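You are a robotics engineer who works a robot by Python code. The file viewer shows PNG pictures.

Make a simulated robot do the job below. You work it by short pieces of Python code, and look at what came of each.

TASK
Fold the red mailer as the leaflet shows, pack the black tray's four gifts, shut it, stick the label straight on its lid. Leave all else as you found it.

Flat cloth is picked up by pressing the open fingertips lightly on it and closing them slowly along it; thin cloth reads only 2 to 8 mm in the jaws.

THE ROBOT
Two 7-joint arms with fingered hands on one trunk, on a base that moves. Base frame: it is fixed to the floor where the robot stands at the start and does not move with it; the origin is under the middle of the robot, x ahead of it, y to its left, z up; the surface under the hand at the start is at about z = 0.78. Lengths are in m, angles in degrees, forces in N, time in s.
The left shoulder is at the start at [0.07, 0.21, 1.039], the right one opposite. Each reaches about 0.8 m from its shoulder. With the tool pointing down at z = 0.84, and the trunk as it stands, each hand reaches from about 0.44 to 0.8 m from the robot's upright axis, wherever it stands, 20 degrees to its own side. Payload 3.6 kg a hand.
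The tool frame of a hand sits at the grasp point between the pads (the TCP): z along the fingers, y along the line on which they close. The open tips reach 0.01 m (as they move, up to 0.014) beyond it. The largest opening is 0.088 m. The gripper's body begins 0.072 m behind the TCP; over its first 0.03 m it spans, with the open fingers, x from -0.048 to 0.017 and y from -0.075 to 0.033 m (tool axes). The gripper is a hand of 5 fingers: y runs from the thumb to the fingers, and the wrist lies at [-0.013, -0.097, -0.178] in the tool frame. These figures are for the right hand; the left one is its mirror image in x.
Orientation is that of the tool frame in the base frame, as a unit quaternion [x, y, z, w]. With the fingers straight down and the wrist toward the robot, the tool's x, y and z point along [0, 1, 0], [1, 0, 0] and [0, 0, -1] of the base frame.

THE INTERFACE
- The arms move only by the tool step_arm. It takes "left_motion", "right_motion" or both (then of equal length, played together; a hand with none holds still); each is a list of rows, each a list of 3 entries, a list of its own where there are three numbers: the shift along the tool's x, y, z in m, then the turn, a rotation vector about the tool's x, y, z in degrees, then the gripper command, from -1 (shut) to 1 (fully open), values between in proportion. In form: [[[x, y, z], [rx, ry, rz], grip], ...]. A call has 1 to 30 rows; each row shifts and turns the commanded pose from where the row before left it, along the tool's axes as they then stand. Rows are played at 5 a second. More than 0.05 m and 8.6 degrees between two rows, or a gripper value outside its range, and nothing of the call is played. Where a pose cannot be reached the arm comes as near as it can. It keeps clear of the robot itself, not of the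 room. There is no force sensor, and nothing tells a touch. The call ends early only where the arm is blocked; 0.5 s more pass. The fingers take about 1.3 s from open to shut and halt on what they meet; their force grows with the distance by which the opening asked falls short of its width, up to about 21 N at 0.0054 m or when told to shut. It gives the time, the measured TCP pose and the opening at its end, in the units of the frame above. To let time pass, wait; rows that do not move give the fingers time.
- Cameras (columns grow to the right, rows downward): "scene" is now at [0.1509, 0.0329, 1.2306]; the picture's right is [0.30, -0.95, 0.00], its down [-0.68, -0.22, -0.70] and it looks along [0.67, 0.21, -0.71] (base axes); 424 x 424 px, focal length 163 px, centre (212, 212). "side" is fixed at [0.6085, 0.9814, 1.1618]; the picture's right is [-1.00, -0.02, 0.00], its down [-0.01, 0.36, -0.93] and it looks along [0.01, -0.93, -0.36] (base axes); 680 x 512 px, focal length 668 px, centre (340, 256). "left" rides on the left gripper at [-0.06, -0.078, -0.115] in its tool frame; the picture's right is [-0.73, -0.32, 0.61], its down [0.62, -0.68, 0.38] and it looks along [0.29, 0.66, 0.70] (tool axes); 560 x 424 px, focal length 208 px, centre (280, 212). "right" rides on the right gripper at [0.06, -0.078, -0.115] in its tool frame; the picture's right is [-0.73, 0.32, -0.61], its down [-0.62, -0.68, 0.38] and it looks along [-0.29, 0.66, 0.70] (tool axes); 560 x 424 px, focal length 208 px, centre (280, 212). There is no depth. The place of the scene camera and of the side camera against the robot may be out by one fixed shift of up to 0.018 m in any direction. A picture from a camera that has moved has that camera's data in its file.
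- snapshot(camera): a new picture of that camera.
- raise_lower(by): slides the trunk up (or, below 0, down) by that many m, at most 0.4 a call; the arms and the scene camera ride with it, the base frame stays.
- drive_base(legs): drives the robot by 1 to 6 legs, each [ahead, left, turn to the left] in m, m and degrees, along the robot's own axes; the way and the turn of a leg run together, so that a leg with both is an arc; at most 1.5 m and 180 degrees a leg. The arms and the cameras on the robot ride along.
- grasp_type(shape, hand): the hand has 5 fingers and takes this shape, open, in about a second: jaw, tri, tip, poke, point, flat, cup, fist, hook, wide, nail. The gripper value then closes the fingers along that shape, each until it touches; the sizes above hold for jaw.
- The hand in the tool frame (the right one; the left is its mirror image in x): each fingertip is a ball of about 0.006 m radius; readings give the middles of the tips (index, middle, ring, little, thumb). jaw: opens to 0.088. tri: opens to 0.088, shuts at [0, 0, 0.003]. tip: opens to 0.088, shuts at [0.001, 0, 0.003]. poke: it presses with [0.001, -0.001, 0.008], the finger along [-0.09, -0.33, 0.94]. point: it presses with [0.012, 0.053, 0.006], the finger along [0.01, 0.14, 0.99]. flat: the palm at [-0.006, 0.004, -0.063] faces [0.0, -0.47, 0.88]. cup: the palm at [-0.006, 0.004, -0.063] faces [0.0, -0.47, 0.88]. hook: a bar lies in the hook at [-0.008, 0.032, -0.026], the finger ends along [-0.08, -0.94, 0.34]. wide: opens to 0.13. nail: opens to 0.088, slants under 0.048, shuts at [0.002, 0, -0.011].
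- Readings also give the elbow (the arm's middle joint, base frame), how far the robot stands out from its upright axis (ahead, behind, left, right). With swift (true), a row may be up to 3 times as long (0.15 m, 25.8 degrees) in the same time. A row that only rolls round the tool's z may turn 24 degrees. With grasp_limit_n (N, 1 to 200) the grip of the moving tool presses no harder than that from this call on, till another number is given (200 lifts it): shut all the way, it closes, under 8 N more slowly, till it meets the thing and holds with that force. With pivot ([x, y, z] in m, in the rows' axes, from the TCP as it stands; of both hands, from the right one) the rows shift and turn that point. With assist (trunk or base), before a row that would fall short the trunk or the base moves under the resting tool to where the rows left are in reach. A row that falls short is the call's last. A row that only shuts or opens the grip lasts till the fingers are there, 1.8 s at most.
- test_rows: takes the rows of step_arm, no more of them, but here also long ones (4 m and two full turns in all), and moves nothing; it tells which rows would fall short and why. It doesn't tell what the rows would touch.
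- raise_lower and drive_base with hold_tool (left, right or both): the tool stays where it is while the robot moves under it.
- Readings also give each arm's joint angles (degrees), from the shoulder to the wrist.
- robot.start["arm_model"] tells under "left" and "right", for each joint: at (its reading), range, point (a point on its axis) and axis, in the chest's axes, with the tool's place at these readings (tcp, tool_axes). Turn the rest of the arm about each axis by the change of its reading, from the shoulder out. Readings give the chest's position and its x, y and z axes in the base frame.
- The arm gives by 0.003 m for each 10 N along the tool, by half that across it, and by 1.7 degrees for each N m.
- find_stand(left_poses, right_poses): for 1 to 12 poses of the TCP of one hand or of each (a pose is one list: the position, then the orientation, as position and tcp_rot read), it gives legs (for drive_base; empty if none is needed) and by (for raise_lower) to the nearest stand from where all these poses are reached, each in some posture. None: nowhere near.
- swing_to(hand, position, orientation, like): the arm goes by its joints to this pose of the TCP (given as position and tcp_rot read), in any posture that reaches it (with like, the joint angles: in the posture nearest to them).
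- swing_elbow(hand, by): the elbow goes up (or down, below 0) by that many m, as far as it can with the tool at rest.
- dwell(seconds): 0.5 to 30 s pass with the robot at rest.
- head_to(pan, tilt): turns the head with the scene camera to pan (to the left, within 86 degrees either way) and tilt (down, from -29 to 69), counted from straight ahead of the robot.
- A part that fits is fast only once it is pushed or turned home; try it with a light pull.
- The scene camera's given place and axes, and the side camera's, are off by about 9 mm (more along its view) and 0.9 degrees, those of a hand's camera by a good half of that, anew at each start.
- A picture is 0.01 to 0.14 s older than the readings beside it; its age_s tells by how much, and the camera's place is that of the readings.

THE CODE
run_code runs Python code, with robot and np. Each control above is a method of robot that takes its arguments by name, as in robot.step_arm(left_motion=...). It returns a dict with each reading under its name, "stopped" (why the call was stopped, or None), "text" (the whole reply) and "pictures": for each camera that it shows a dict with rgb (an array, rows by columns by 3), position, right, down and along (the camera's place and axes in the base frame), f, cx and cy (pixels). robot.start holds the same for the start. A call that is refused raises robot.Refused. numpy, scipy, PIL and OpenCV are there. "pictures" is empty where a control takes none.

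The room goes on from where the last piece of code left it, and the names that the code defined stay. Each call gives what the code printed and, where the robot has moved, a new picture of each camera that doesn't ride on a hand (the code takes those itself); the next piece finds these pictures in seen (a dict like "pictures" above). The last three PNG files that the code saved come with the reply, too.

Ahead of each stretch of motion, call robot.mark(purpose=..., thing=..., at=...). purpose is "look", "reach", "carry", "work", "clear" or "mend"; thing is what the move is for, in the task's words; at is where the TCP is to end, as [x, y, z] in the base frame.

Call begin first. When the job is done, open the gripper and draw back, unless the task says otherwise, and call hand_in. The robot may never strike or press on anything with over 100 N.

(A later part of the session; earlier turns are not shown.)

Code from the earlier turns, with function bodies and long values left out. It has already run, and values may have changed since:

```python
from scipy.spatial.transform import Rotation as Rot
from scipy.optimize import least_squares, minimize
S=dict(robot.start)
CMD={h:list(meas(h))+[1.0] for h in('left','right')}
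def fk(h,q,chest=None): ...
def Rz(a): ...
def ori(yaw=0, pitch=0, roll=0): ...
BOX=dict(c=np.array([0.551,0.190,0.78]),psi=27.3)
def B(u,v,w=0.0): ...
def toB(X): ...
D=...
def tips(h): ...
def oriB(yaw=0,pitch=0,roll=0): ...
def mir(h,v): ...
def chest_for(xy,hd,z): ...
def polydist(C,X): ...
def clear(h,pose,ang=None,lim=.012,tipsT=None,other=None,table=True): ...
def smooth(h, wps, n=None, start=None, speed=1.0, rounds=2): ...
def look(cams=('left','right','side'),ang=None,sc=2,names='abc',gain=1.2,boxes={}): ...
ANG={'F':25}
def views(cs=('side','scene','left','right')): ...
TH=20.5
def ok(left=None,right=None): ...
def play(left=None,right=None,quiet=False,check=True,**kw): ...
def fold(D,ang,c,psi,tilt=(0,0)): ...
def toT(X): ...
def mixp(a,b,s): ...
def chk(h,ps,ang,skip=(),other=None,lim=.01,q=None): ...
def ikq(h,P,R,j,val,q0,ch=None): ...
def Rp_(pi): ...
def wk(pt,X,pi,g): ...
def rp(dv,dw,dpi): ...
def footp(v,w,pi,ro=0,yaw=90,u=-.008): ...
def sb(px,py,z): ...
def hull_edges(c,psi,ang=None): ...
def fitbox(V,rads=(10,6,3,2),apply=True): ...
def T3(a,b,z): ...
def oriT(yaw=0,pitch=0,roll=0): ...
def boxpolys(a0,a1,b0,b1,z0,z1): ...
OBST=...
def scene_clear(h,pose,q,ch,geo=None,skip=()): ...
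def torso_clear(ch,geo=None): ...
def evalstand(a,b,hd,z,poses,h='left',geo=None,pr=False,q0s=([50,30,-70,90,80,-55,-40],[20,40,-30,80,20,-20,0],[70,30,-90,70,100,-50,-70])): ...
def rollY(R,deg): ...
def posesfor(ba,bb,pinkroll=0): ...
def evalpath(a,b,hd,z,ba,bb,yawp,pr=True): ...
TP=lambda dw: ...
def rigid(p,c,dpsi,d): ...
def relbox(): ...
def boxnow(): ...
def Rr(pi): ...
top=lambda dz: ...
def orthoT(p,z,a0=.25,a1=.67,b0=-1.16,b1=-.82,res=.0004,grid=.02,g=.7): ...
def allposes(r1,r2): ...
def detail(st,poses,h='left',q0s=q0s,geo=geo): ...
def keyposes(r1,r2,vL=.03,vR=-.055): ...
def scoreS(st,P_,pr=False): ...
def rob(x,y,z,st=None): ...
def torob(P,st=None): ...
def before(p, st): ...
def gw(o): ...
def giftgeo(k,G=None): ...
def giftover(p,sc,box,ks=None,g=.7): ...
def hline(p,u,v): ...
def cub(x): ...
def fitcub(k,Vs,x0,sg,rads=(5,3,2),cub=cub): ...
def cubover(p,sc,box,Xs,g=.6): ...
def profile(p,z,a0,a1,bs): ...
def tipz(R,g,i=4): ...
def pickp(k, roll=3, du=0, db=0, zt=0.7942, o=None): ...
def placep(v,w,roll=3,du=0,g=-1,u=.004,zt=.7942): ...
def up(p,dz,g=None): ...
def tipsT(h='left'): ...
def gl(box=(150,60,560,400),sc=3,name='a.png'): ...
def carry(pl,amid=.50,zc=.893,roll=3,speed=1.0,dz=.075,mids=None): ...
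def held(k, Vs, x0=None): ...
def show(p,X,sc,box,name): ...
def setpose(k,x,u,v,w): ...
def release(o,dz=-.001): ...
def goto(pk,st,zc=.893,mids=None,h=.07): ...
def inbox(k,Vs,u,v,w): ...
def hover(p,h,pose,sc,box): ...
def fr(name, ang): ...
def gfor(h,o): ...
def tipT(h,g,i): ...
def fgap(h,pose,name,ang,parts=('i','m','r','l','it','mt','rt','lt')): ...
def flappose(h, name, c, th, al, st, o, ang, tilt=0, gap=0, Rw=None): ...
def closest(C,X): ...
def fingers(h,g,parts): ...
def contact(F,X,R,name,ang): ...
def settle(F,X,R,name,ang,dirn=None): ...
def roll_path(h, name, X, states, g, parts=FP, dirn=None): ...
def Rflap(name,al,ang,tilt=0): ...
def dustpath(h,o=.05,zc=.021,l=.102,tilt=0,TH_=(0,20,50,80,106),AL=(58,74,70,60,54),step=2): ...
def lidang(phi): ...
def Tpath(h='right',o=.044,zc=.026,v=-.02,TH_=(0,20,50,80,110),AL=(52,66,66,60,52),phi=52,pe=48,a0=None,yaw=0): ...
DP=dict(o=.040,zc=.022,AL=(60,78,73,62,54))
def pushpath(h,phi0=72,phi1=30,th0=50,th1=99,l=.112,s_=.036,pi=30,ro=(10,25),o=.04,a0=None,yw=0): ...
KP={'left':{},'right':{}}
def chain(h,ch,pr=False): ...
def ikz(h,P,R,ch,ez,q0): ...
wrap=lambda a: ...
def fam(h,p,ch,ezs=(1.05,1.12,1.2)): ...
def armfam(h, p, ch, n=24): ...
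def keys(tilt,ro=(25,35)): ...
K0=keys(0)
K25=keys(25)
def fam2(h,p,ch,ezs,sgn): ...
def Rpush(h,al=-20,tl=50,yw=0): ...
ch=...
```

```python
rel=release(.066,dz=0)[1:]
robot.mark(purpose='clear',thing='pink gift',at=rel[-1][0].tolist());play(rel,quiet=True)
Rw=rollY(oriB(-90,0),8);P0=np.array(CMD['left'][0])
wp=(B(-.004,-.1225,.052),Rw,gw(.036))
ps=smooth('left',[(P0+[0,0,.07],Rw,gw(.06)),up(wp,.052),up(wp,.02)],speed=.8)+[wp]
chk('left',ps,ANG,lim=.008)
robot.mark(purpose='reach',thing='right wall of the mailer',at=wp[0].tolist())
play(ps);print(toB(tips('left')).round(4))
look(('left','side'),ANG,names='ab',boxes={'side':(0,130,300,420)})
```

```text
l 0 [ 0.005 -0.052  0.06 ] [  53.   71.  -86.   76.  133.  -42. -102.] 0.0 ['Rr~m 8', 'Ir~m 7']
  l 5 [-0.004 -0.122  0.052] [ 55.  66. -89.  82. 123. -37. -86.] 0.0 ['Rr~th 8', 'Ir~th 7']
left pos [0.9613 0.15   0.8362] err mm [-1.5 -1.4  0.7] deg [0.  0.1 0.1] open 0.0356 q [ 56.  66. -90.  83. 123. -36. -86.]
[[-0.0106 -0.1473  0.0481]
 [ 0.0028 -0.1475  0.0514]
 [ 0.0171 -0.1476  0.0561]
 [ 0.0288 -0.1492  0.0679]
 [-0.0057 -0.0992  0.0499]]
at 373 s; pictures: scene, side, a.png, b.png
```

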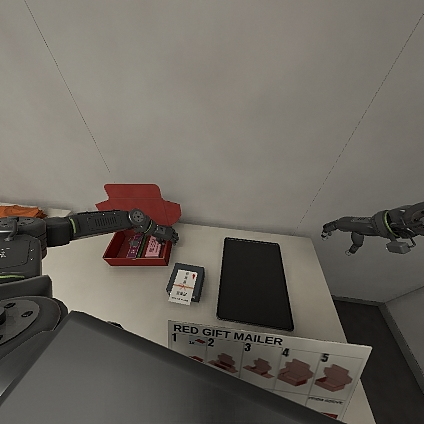

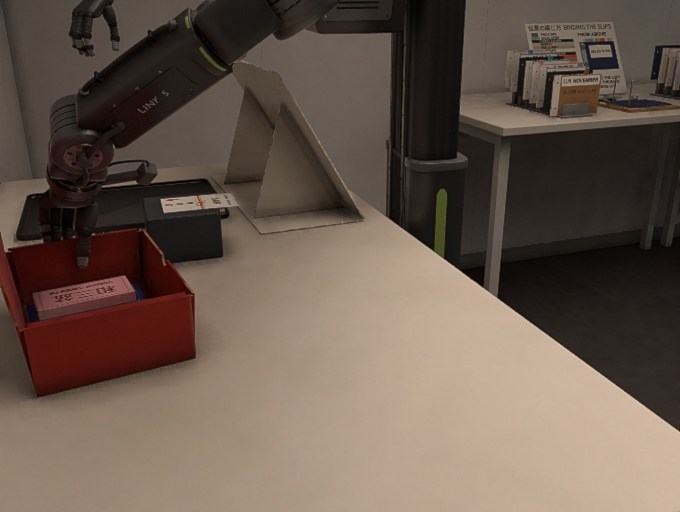

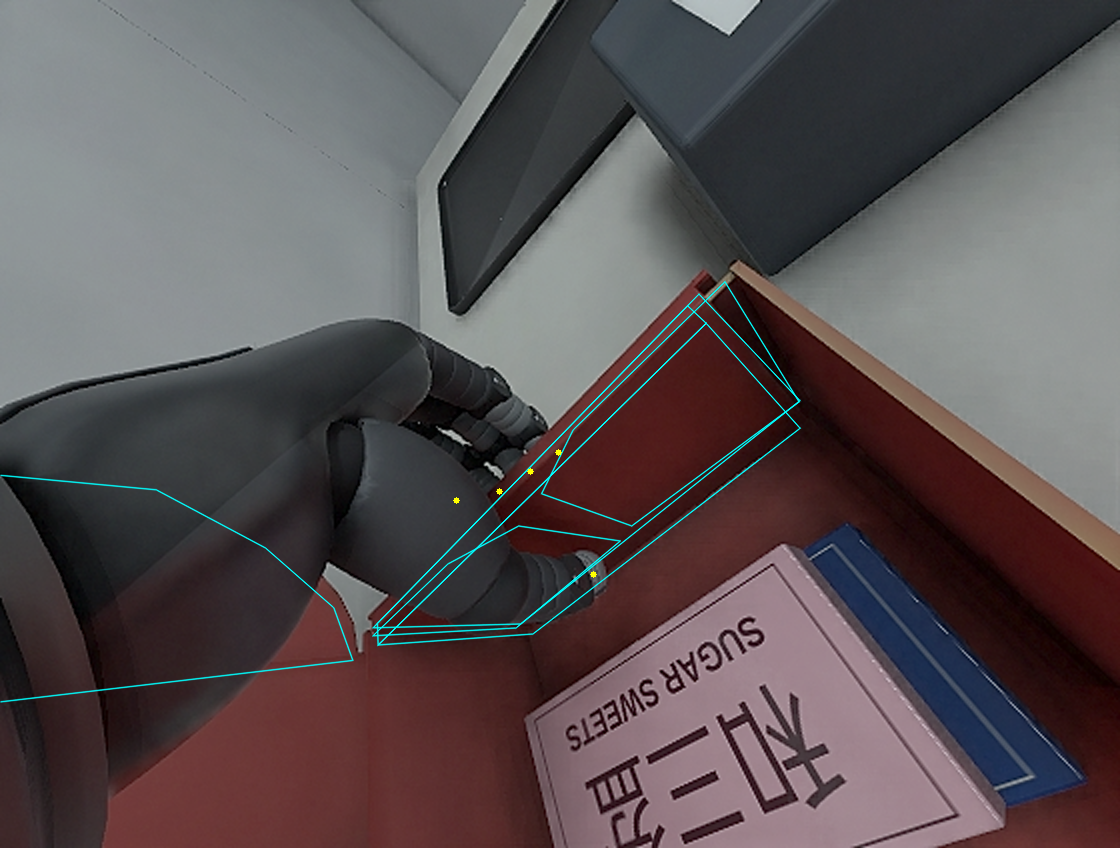

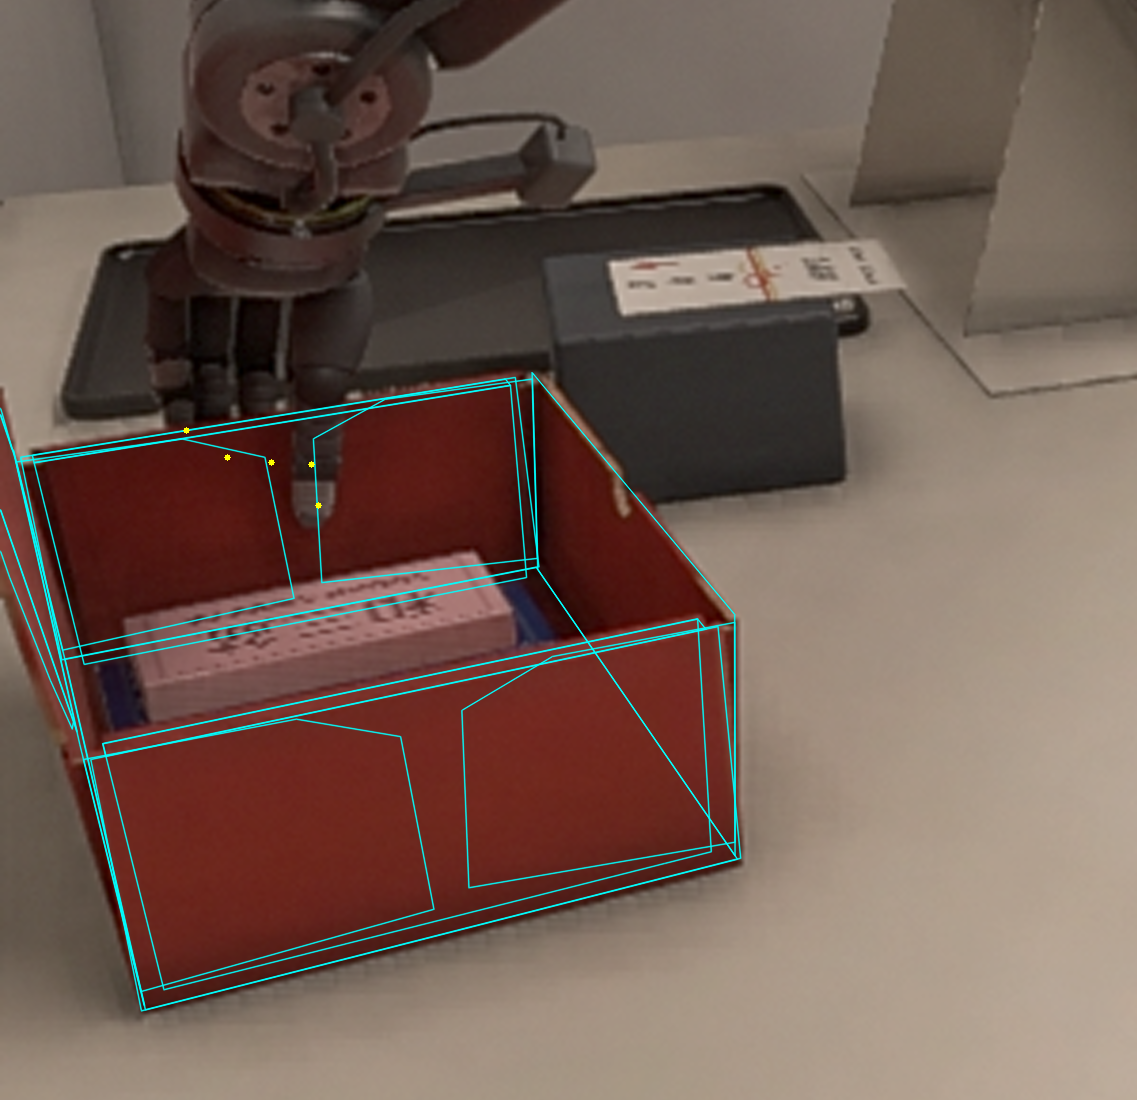

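```python
robot.mark(purpose='carry',thing='red mailer',at=T3(.476,-.455,.836).tolist())
play([(wp[0],wp[1],-1)],grasp_limit_n=16);print(toB(tips('left')).round(4))
B0=dict(c=BOX['c'].copy(),psi=BOX['psi'])
look(('left','side'),ANG,names='ab',boxes={'side':(0,130,300,420)})
def slid(a,b,dpsi):
    Rr=Rz(dpsi);c=T3(a,b,BOX['c'][2]);return (c+Rr@(wp[0]-B0['c']),Rr@wp[1],-1)
for dp in(-9,-17):
    ps=smooth('left',[slid(.48,-.335,dp)],speed=.5);q=chk('left',ps,None);print(dp,q.round(),len(ps),ok(ps))
```

```text
left pos [0.9615 0.1501 0.8363] err mm [-1.3 -1.3  0.8] deg [ 0.  -0.  -0.1] open 0.0047 q [ 56.  66. -90.  83. 123. -36. -86.]
[[-0.0107 -0.13    0.0495]
 [ 0.0049 -0.1299  0.0514]
 [ 0.0173 -0.1298  0.055 ]
 [ 0.0286 -0.129   0.0679]
 [-0.0053 -0.1112  0.0511]]
-9 [  43.   75.  -79.   68.  139.  -56. -120.] 8 OK
-17 [  48.   76.  -87.   68.  140.  -60. -127.] 9 OK
at 375 s; pictures: scene, side, a.png, b.png
```

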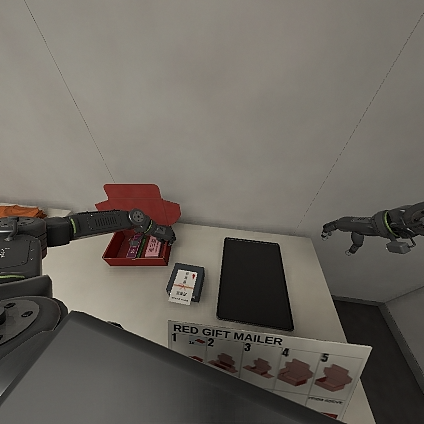

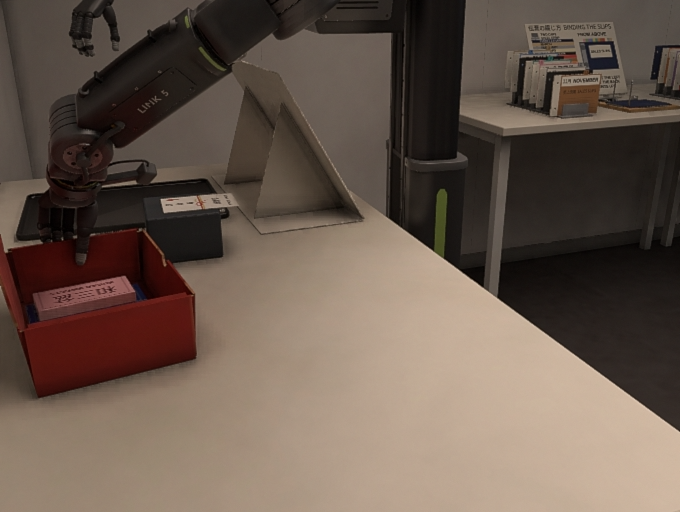

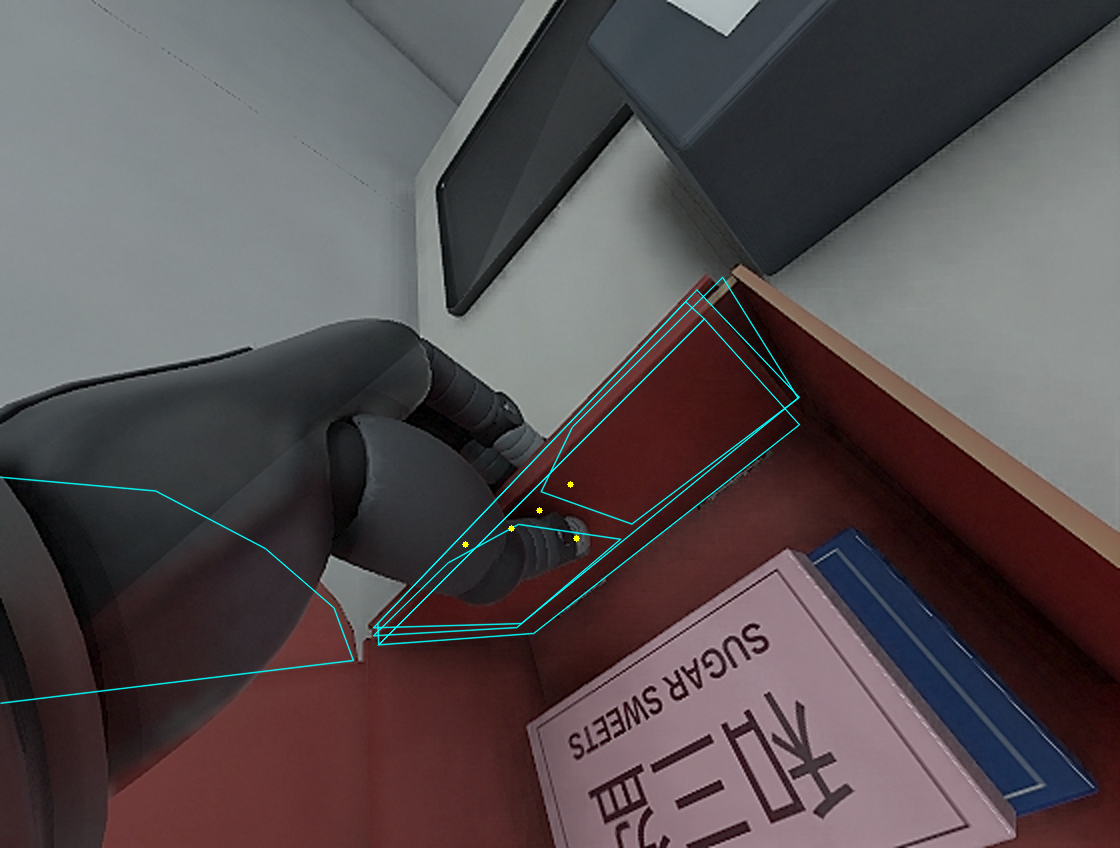

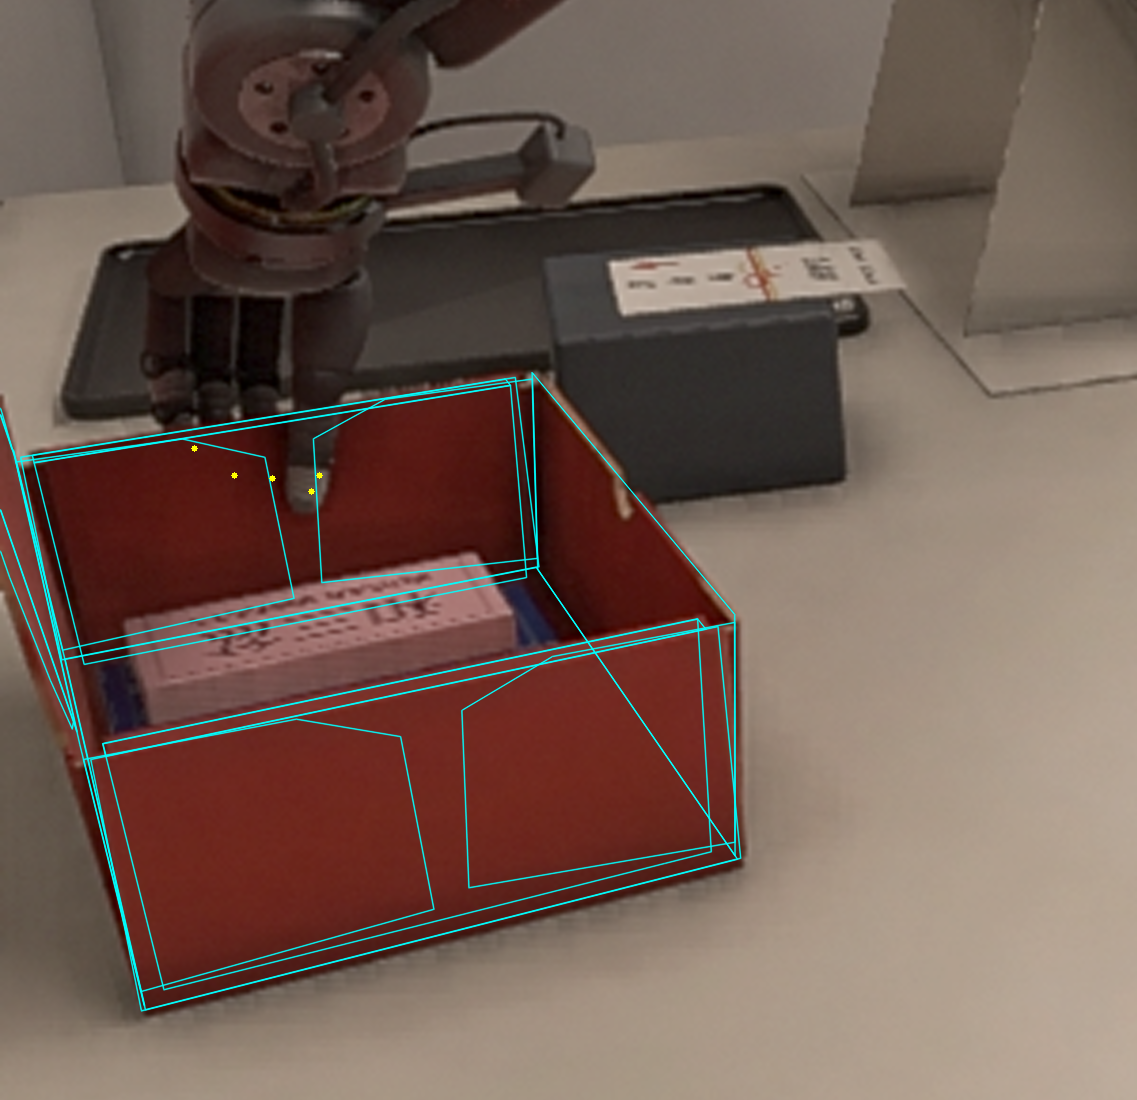

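```python
ps=smooth('left',[slid(.48,-.335,-9)],speed=.5)
ps=[mixp(tuple(CMD['left']),ps[0],.4)]+ps[:-1]+[mixp(ps[-2],ps[-1],.7),ps[-1]]
play(ps)
BOX['c']=T3(.48,-.335,.7835);BOX['psi']=B0['psi']-9
look(('left','side','scene'),ANG,names='abc',boxes={'side':(0,130,400,500),'scene':(40,160,200,300)})
```

```text
left pos [0.864  0.2672 0.8353] err mm [-0.1 -1.  -0.2] deg [ 0.1 -0.   0.3] open 0.0033 q [  47.   76.  -84.   69.  141.  -55. -121.]
at 378 s; pictures: scene, side, a.png, b.png, c.png
```

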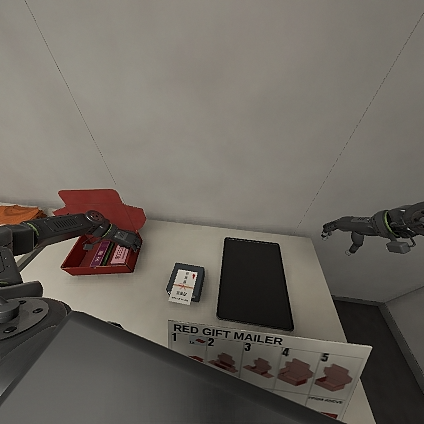

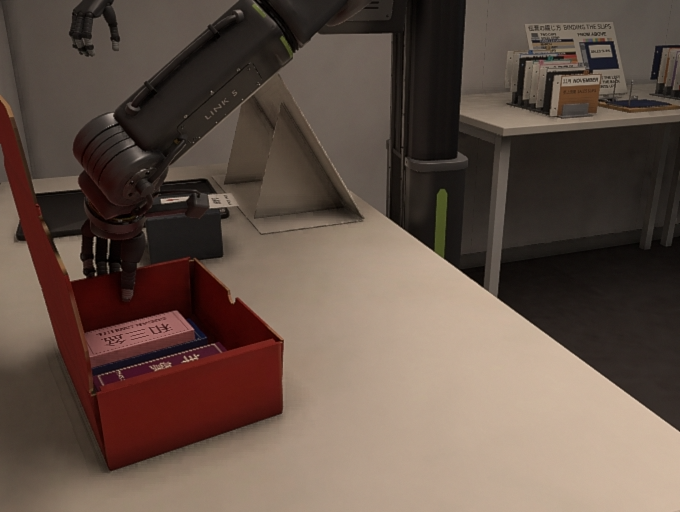

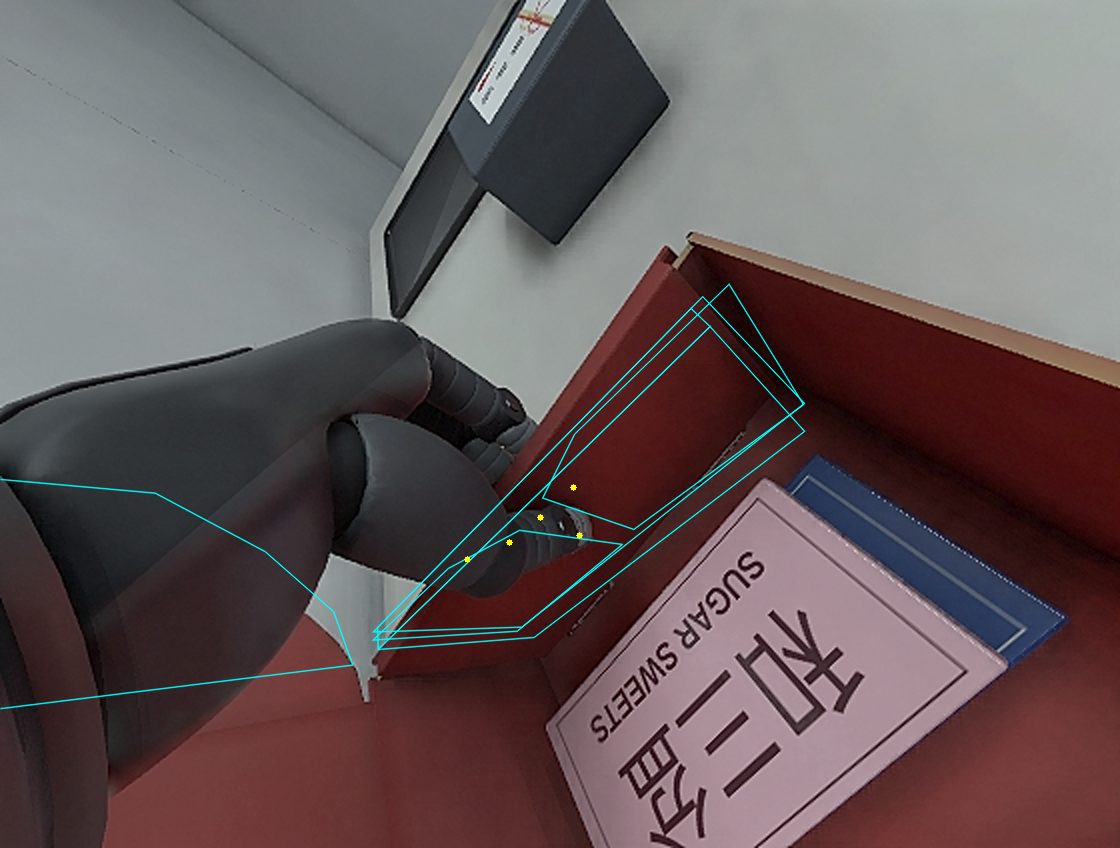

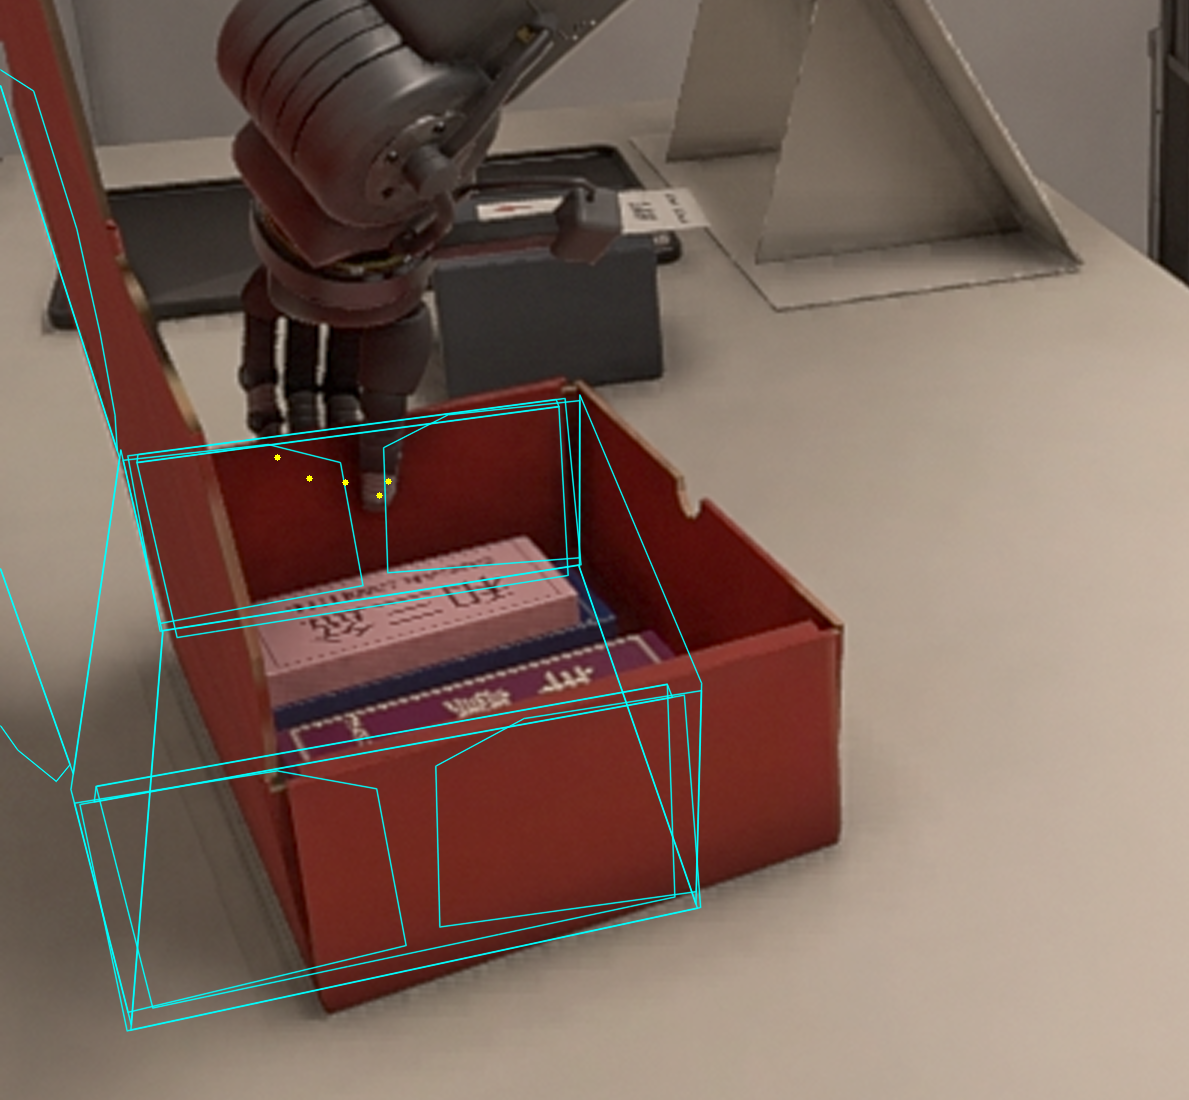

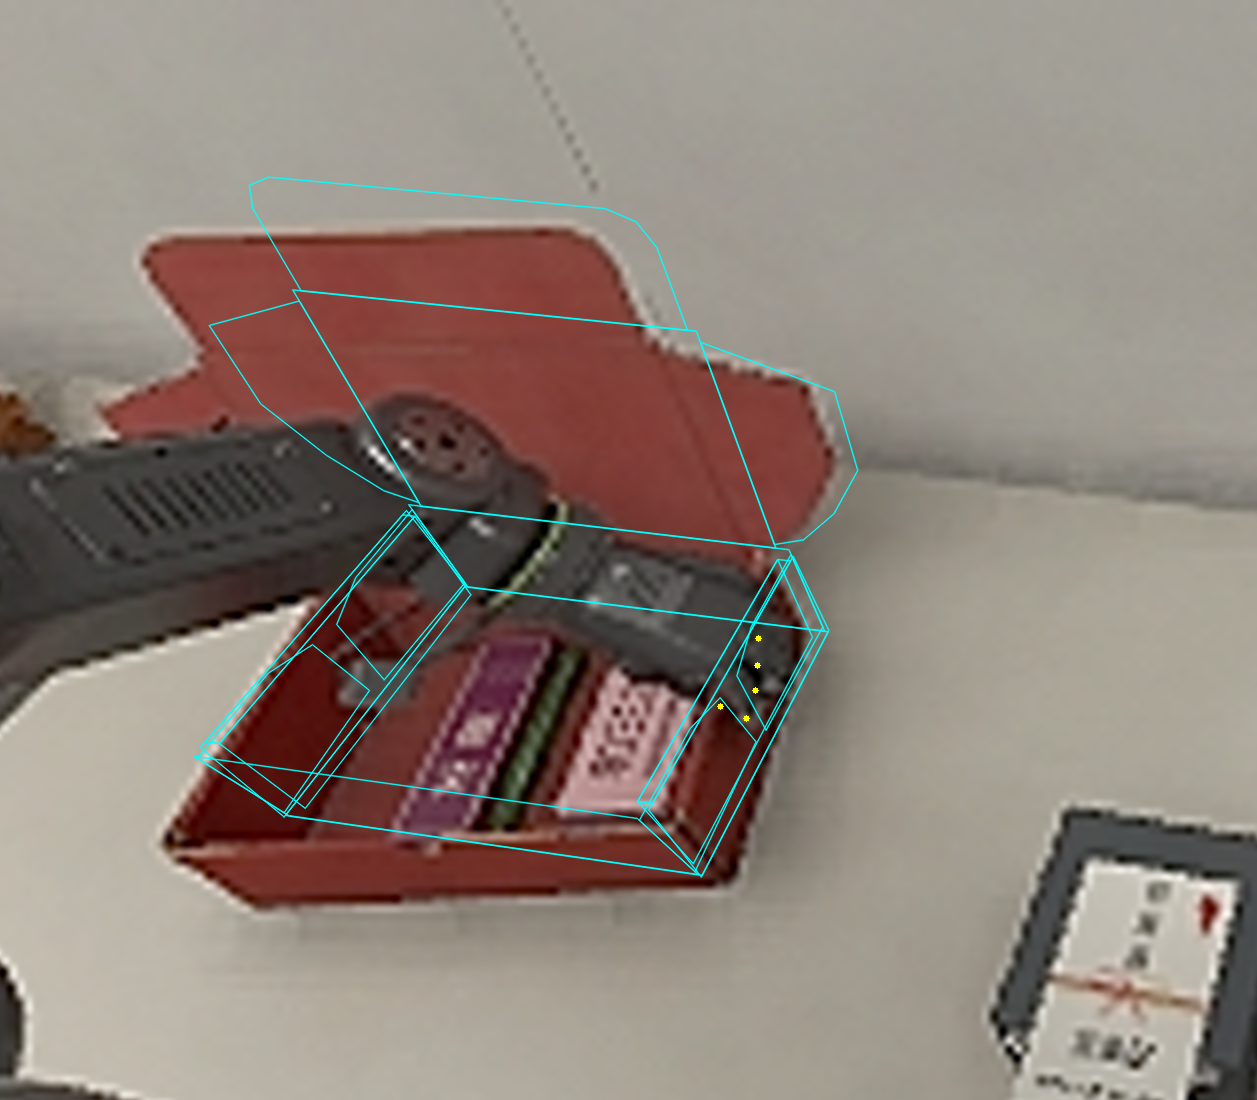

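```python
piv=B(-.005,-.121,0);dps=13.5
BOX['c']=piv+Rz(dps)@(BOX['c']-piv);BOX['psi']+=dps
V=views(('side','scene','left'));fitbox(V,(8,4,2));print(toT(BOX['c']),BOX['psi']-TH)
dp=-(BOX['psi']-TH)-1.5;c0=BOX['c'].copy();P0,R0_,_=CMD['left'];P0=np.array(P0)
ps=[(c0+Rz(dp*s)@(P0-c0),Rz(dp*s)@R0_,-1) for s in(.12,.35,.62,.87,1)]
q=chk('left',ps,None);print(q.round(),ok(ps))
look(('side',),ANG,names='a',boxes={'side':(0,130,400,500)})
```

```text
box [0.8005 0.3691] 31.4 {(0, 0): 14, (0, 1): 12, (0, 6): 7, (0, 7): 2, (1, 2): 14, (1, 4): 6, (1, 5): 14, (2, 6): 6} res 0.42
[ 0.452 -0.341] 10.94919947248233
[  53.   76.  -92.   69.  141.  -61. -131.] OK
at 378 s; pictures: scene, side, a.png
```

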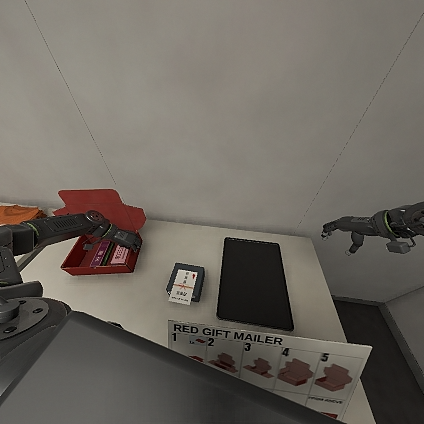

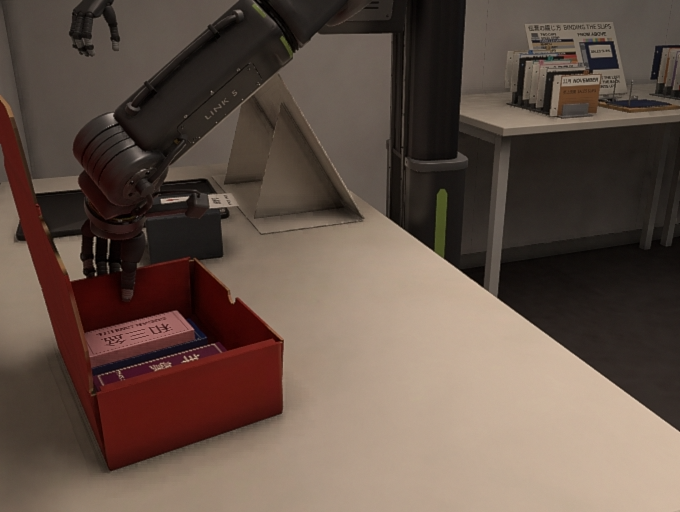

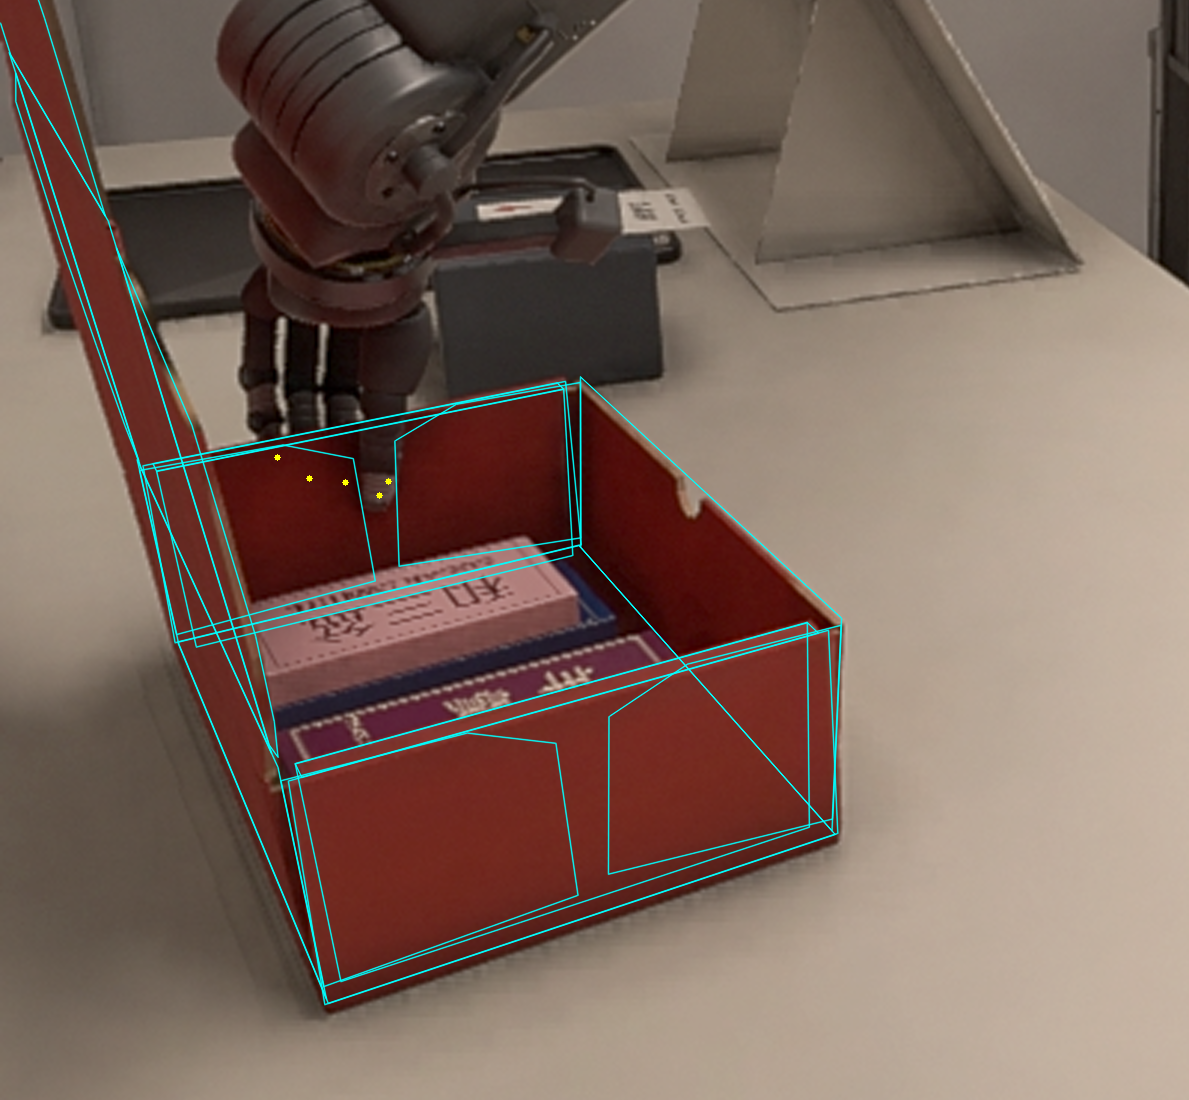

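```python
robot.mark(purpose='carry',thing='red mailer',at=ps[-1][0].tolist())
play(ps)
BOX['psi']+=dp
look(('left','side'),ANG,names='ab',boxes={'side':(0,130,400,500)})
```

```text
left pos [0.8406 0.2556 0.8368] err mm [-0.3 -1.3  1.3] deg [-0.3  0.   0.4] open 0.0033 q [  46.   76.  -84.   70.  138.  -61. -129.]
at 379 s; pictures: scene, side, a.png, b.png
```

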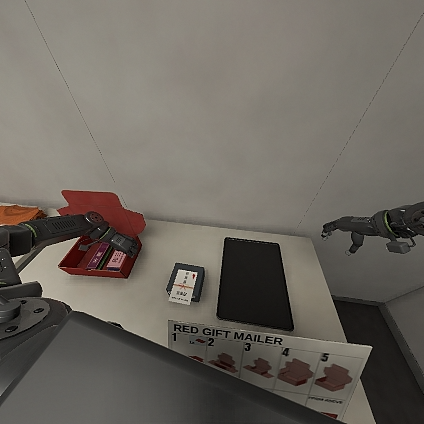

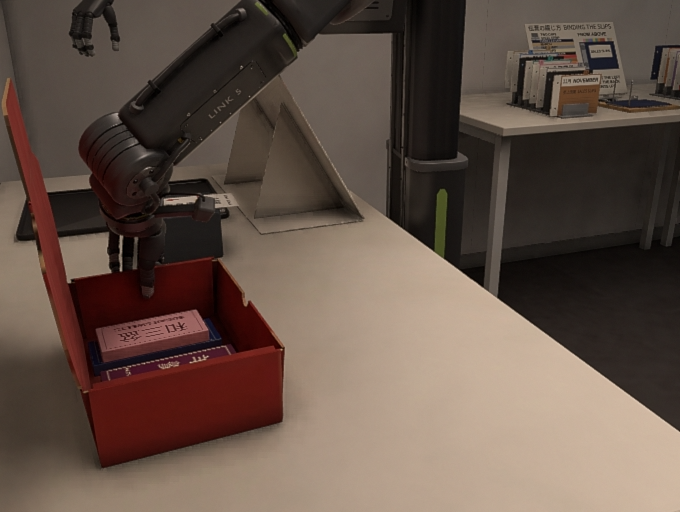

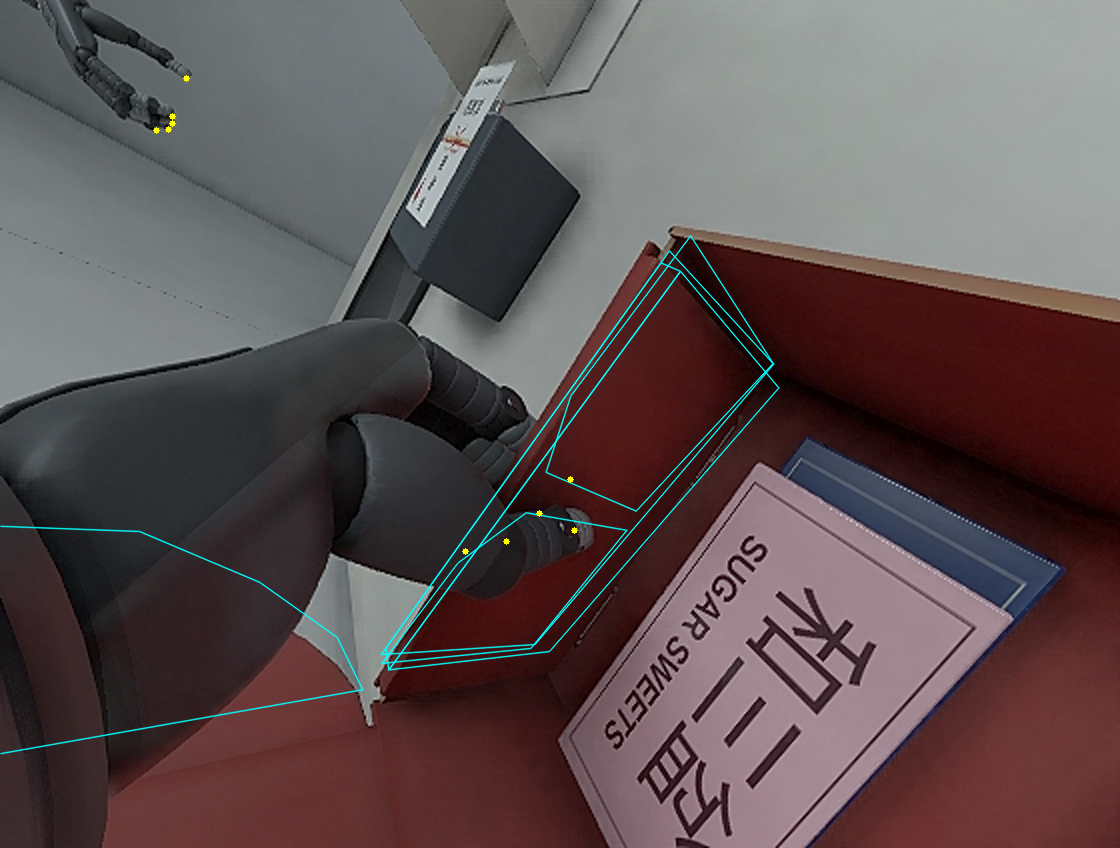

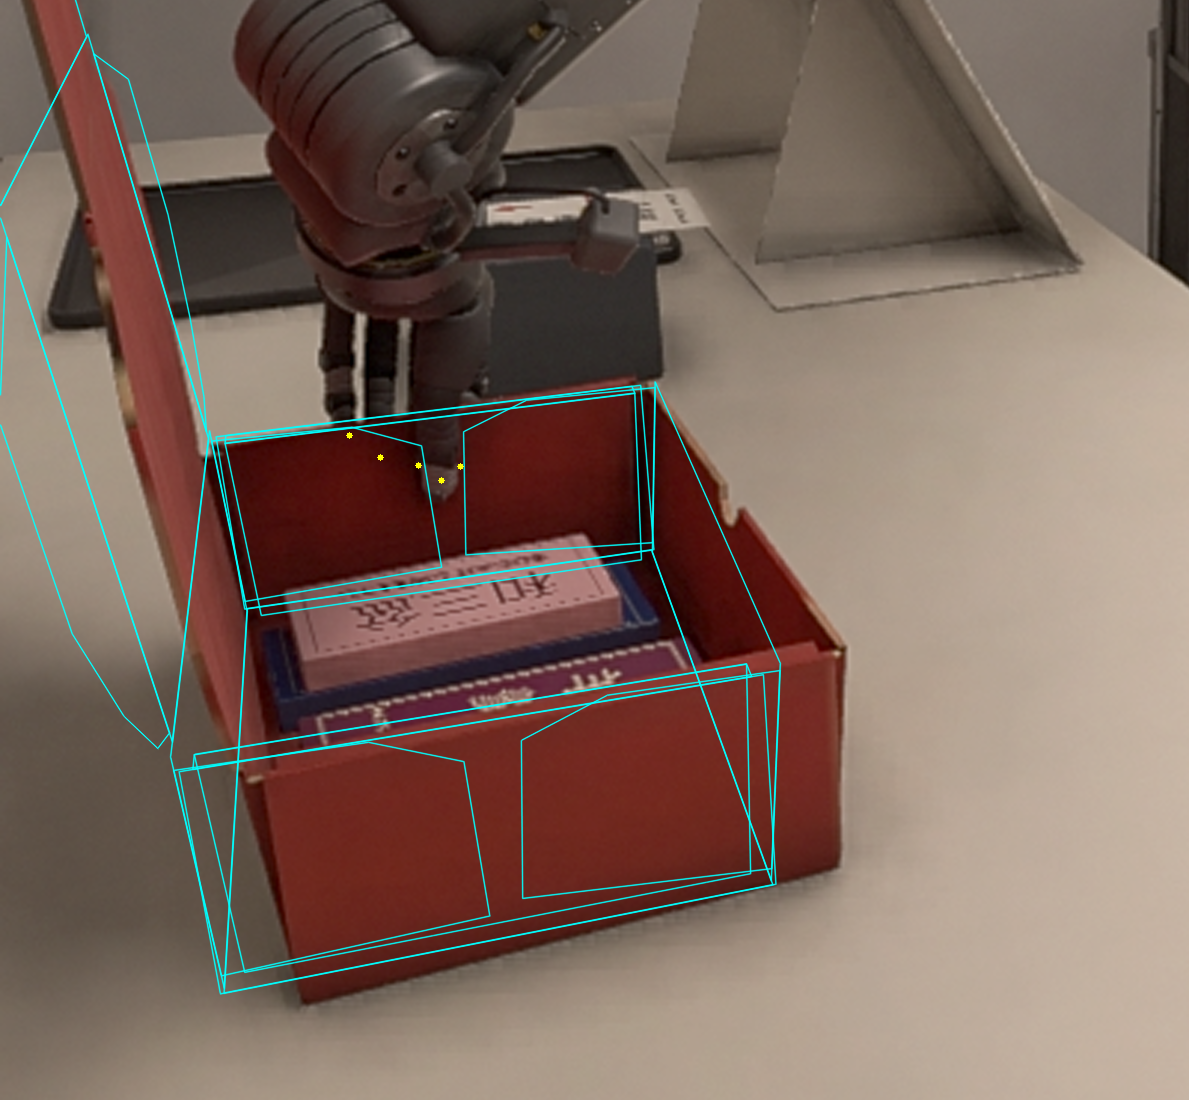

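```python
piv=B(-.005,-.121,0);dps=5.3
BOX['c']=piv+Rz(dps)@(BOX['c']-piv);BOX['psi']+=dps
V=views(('side','scene','left'));fitbox(V,(6,3,2));print(toT(BOX['c']),BOX['psi']-TH)
K0=keys(0)
def pushpath(h,phi0=72,phi1=30,th0=50,th1=99,l=.115,s_=.036,al=-15,tl=50,o=.04,a0=None):
    name='Dl' if h=='left' else 'Dr';g=gfor(h,o);a0=a0 or dict(ANG,T=54);st=[];R=Rpush(h,al,tl)
    for t in np.linspace(th0,th1,17): st.append((dict(a0,lid=lidang(phi0),Dl=t,Dr=t),R))
    for s in np.linspace(0,1,22)[1:]: st.append((dict(a0,lid=lidang(phi0*(1-s)+phi1*s),Dl=th1,Dr=th1),R))
    P,s1,n1,_=fr(name,st[-1][0]);X=P(l)+s1*s_-n1*.012-R@(tipT(h,g,1)+mir(h,[.014,0,0]))
    return roll_path(h,name,X,st[::-1],g,dirn=-n1)[::-1]
for h in K0:
    pp=pushpath(h);K0[h].update(p0=pp[0][0],p1=pp[16][0],p2=pp[-1][0])
    for (p,a,w,c,nn) in pp[::6]+pp[-1:]:
        P,s1,n1,l1=fr('D'+h[0],a);print(h[0],round(a['Dl']),round(92-a['lid']),toB(p[0]).round(3),w,'s,l',round((c-P(0))@s1,3),round((c-P(0))@l1,3),'wrist',toB(p[0]+p[1]@mir(h,[-.013,-.097,-.178])).round(3),clear(h,p,a,lim=.012))
for st in [(-.16,-.35,0,1.257),(-.14,-.36,2,1.257),(-.16,-.33,0,1.257)]:
    ch=chest_for(T3(st[0],st[1],0)[:2],TH+st[2],st[3]);print(st)
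    for h in K0:
        for k in K0[h]:
            r=armfam(h,K0[h][k],ch)
            print('  ',h[0],k,None if r is None else (round(float(r[0]),3),r[2].round().astype(int).tolist(),(r[3]*1000).round().astype(int).tolist() if h=='right' else ''))
```

```text
box [0.7911 0.3671] 24.2 {(0, 0): 14, (0, 1): 5, (0, 3): 3, (0, 6): 6, (0, 7): 2, (1, 0): 3, (1, 1): 2, (1, 2): 11, (1, 3): 2, (1, 4): 7, (1, 5): 13, (2, 6): 5} res 0.51
[ 0.442 -0.339] 3.7394248313507106
l 50 72 [0.001 0.161 0.179] it s,l 0.041 0.115 wrist [-0.06   0.306  0.307] ['Dl~it 1']
l 68 72 [-0.006  0.15   0.177] it s,l 0.039 0.115 wrist [-0.067  0.295  0.305] ['Dl~it 1']
l 87 72 [-0.009  0.138  0.176] it s,l 0.037 0.115 wrist [-0.071  0.284  0.304] ['Dl~it 1']
l 99 68 [-0.016  0.131  0.171] it s,l 0.036 0.115 wrist [-0.078  0.276  0.299] ['Dl~it 1']
l 99 56 [-0.034  0.131  0.153] it s,l 0.036 0.115 wrist [-0.095  0.276  0.281] ['lid~i 11', 'Dl~it 1']
l 99 44 [-0.047  0.131  0.132] it s,l 0.036 0.115 wrist [-0.109  0.276  0.26 ] ['lid~i 10', 'Dl~it 1']
l 99 32 [-0.056  0.131  0.108] it s,l 0.036 0.115 wrist [-0.118  0.276  0.236] ['lid~i 11', 'Dl~it 1']
l 99 30 [-0.057  0.131  0.104] it s,l 0.036 0.115 wrist [-0.119  0.276  0.232] ['lid~i 11', 'Sl~rt 12', 'Rl~mt 12', 'Dl~it 1']
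r 50 72 [ 0.001 -0.161  0.179] it s,l 0.041 0.115 wrist [-0.06  -0.306  0.307] ['Dr~it 1']
r 68 72 [-0.006 -0.15   0.177] it s,l 0.039 0.115 wrist [-0.067 -0.295  0.305] ['Dr~it 1']
r 87 72 [-0.009 -0.138  0.176] it s,l 0.037 0.115 wrist [-0.071 -0.284  0.304] ['Dr~it 1']
r 99 68 [-0.016 -0.131  0.171] it s,l 0.036 0.115 wrist [-0.078 -0.276  0.299] ['Dr~it 1']
r 99 56 [-0.034 -0.131  0.153] it s,l 0.036 0.115 wrist [-0.095 -0.276  0.281] ['lid~i 11', 'Dr~it 1']
r 99 44 [-0.047 -0.131  0.132] it s,l 0.036 0.115 wrist [-0.109 -0.276  0.26 ] ['lid~i 10', 'Dr~it 1']
r 99 32 [-0.056 -0.131  0.108] it s,l 0.036 0.115 wrist [-0.118 -0.276  0.236] ['lid~i 11', 'Dr~it 1']
r 99 30 [-0.057 -0.131  0.104] it s,l 0.036 0.115 wrist [-0.119 -0.276  0.232] ['lid~i 11', 'Rr~mt 12', 'Dr~it 1']
(-0.16, -0.35, 0, 1.257)
   l d0 (0.506, [29, 39, 47, 54, 60, 64, 65], '')
   l d20 (0.516, [55, 64, 72, 77, 81, 81, 79], '')
   l d106 (0.461, [33, 44, 54, 62, 69, 73, 75], '')
   l p0 (0.494, [71, 60, 49, 37, 28, 22, 25], '')
   l p1 (0.482, [69, 58, 46, 34, 23, 17, 21], '')
   l p2 (0.47, [63, 52, 39, 27, 15, 11, 20], '')
   r d0 (0.523, [21, 30, 38, 45, 51, 55, 57], [133, 97, 70, 57, 73, 107, 147])
   r d20 (0.527, [47, 56, 63, 69, 72, 73, 72], [157, 118, 91, 81, 101, 142, 188])
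   r d106 (0.473, [25, 35, 44, 53, 60, 65, 68], [144, 100, 68, 52, 70, 115, 165])
   r p0 (0.529, [73, 63, 54, 44, 37, 34, 35], [54, 30, 22, 42, 67, 97, 123])
   r p1 (0.514, [71, 61, 50, 40, 32, 28, 30], [68, 39, 25, 42, 70, 102, 130])
   r p2 (0.5, [66, 56, 44, 33, 24, 21, 26], [67, 38, 15, 5, 19, 48, 77])
(-0.14, -0.36, 2, 1.257)
   l d0 (0.494, [29, 39, 48, 56, 62, 66, 67], '')
   l d20 (0.504, [55, 65, 73, 79, 83, 83, 81], '')
   l d106 (0.449, [33, 44, 54, 63, 70, 75, 77], '')
   l p0 (0.484, [73, 61, 49, 37, 27, 22, 25], '')
   l p1 (0.472, [71, 59, 47, 34, 23, 16, 21], '')
   l p2 (0.461, [65, 53, 40, 27, 15, 11, 20], '')
   r d0 (0.501, [25, 34, 43, 50, 57, 61, 64], [120, 76, 45, 32, 57, 103, 149])
   r d20 (0.507, [51, 60, 68, 74, 78, 79, 78], [139, 95, 65, 57, 86, 138, 190])
   r d106 (0.453, [28, 39, 49, 58, 65, 71, 74], [130, 80, 46, 28, 58, 113, 167])
   r p0 (0.502, [74, 63, 52, 41, 32, 28, 30], [47, 13, 5, 33, 66, 101, 128])
   r p1 (0.488, [72, 61, 49, 37, 27, 22, 25], [60, 23, 7, 31, 68, 105, 134])
   r p2 (0.476, [67, 55, 43, 31, 20, 16, 23], [62, 29, 3, -8, 12, 48, 79])
(-0.16, -0.33, 0, 1.257)
   l d0 (0.508, [32, 41, 50, 56, 62, 65, 66], '')
   l d20 (0.52, [57, 66, 73, 79, 82, 82, 79], '')
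   l d106 (0.465, [36, 47, 56, 64, 70, 74, 76], '')
   l p0 (0.491, [70, 59, 47, 36, 25, 20, 23], '')
   l p1 (0.479, [68, 57, 45, 33, 21, 15, 19], '')
   l p2 (0.468, [62, 50, 38, 25, 13, 9, 19], '')
   r d0 (0.521, [19, 28, 36, 43, 49, 54, 57], [143, 108, 81, 67, 80, 111, 151])
   r d20 (0.522, [45, 54, 62, 67, 71, 72, 71], [168, 127, 99, 87, 105, 146, 192])
   r d106 (0.47, [22, 32, 42, 51, 58, 64, 68], [155, 112, 80, 62, 76, 118, 167])
   r p0 (0.532, [74, 65, 55, 46, 39, 36, 38], [61, 40, 32, 46, 70, 98, 123])
   r p1 (0.517, [72, 63, 52, 42, 34, 30, 32], [76, 50, 35, 48, 73, 104, 131])
   r p2 (0.503, [68, 58, 46, 36, 27, 24, 28], [76, 46, 24, 13, 24, 51, 79])
at 379 s; pictures: none, as the robot has not moved
```

```python
ST2=(-.195,-.35,1.)
P0,R0_,_=CMD['left'];P0=np.array(P0);H0=S['robot x, y, heading'][2]
R1=Rz(6)@R0_
ps=[(P0,R0_,gw(.036))];ps+=smooth('left',[(P0+[0,0,.065],R1,gw(.04)),(rob(.42,.30,.96),rollY(Rz(H0)@ori(-70,10),12),gw(.04))],start=ps[-1])
q=chk('left',ps,ANG,lim=.008);print(q.round(),len(ps),ok(ps),toT(ps[-1][0]))
# clearance of both arms along the drive
geo=fold(D,ANG,BOX['c'],BOX['psi'])[0];s0=np.array([*toT([*S['robot x, y, heading'][:2],0]),H0-TH])
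for s in np.linspace(0,1,7):
    st=s0*(1-s)+np.array(ST2)*s;ch=chest_for(T3(st[0],st[1],0)[:2],TH+st[2],1.258);o=[]
    for h,qq in(('left',q),('right',np.array(S['right_joint angles']))):
        P,R,_=fk(h,qq,ch);o.append({k:round(float(min(v)),3) for k,v in scene_clear(h,(P,R,0),qq,ch,geo,skip=('table',)).items() if min(v)<.1})
    print(st.round(2),o,round(torso_clear(ch,geo),3))
```

```text
[ 70.  87. -97. 113. 124. -29. -78.] 7 OK [ 0.466 -0.629]
[ 0.   -0.86 -9.4 ] [{}, {}] 0.055
[-0.03 -0.77 -7.67] [{'box': 0.088}, {}] 0.095
[-0.06 -0.69 -5.93] [{'box': 0.086}, {}] 0.13
[-0.1 -0.6 -4.2] [{'box': 0.086}, {}] 0.163
[-0.13 -0.52 -2.47] [{}, {}] 0.196
[-0.16 -0.43 -0.73] [{}, {}] 0.259
[-0.2  -0.35  1.  ] [{}, {}] 0.335
at 379 s; pictures: scene, side
```

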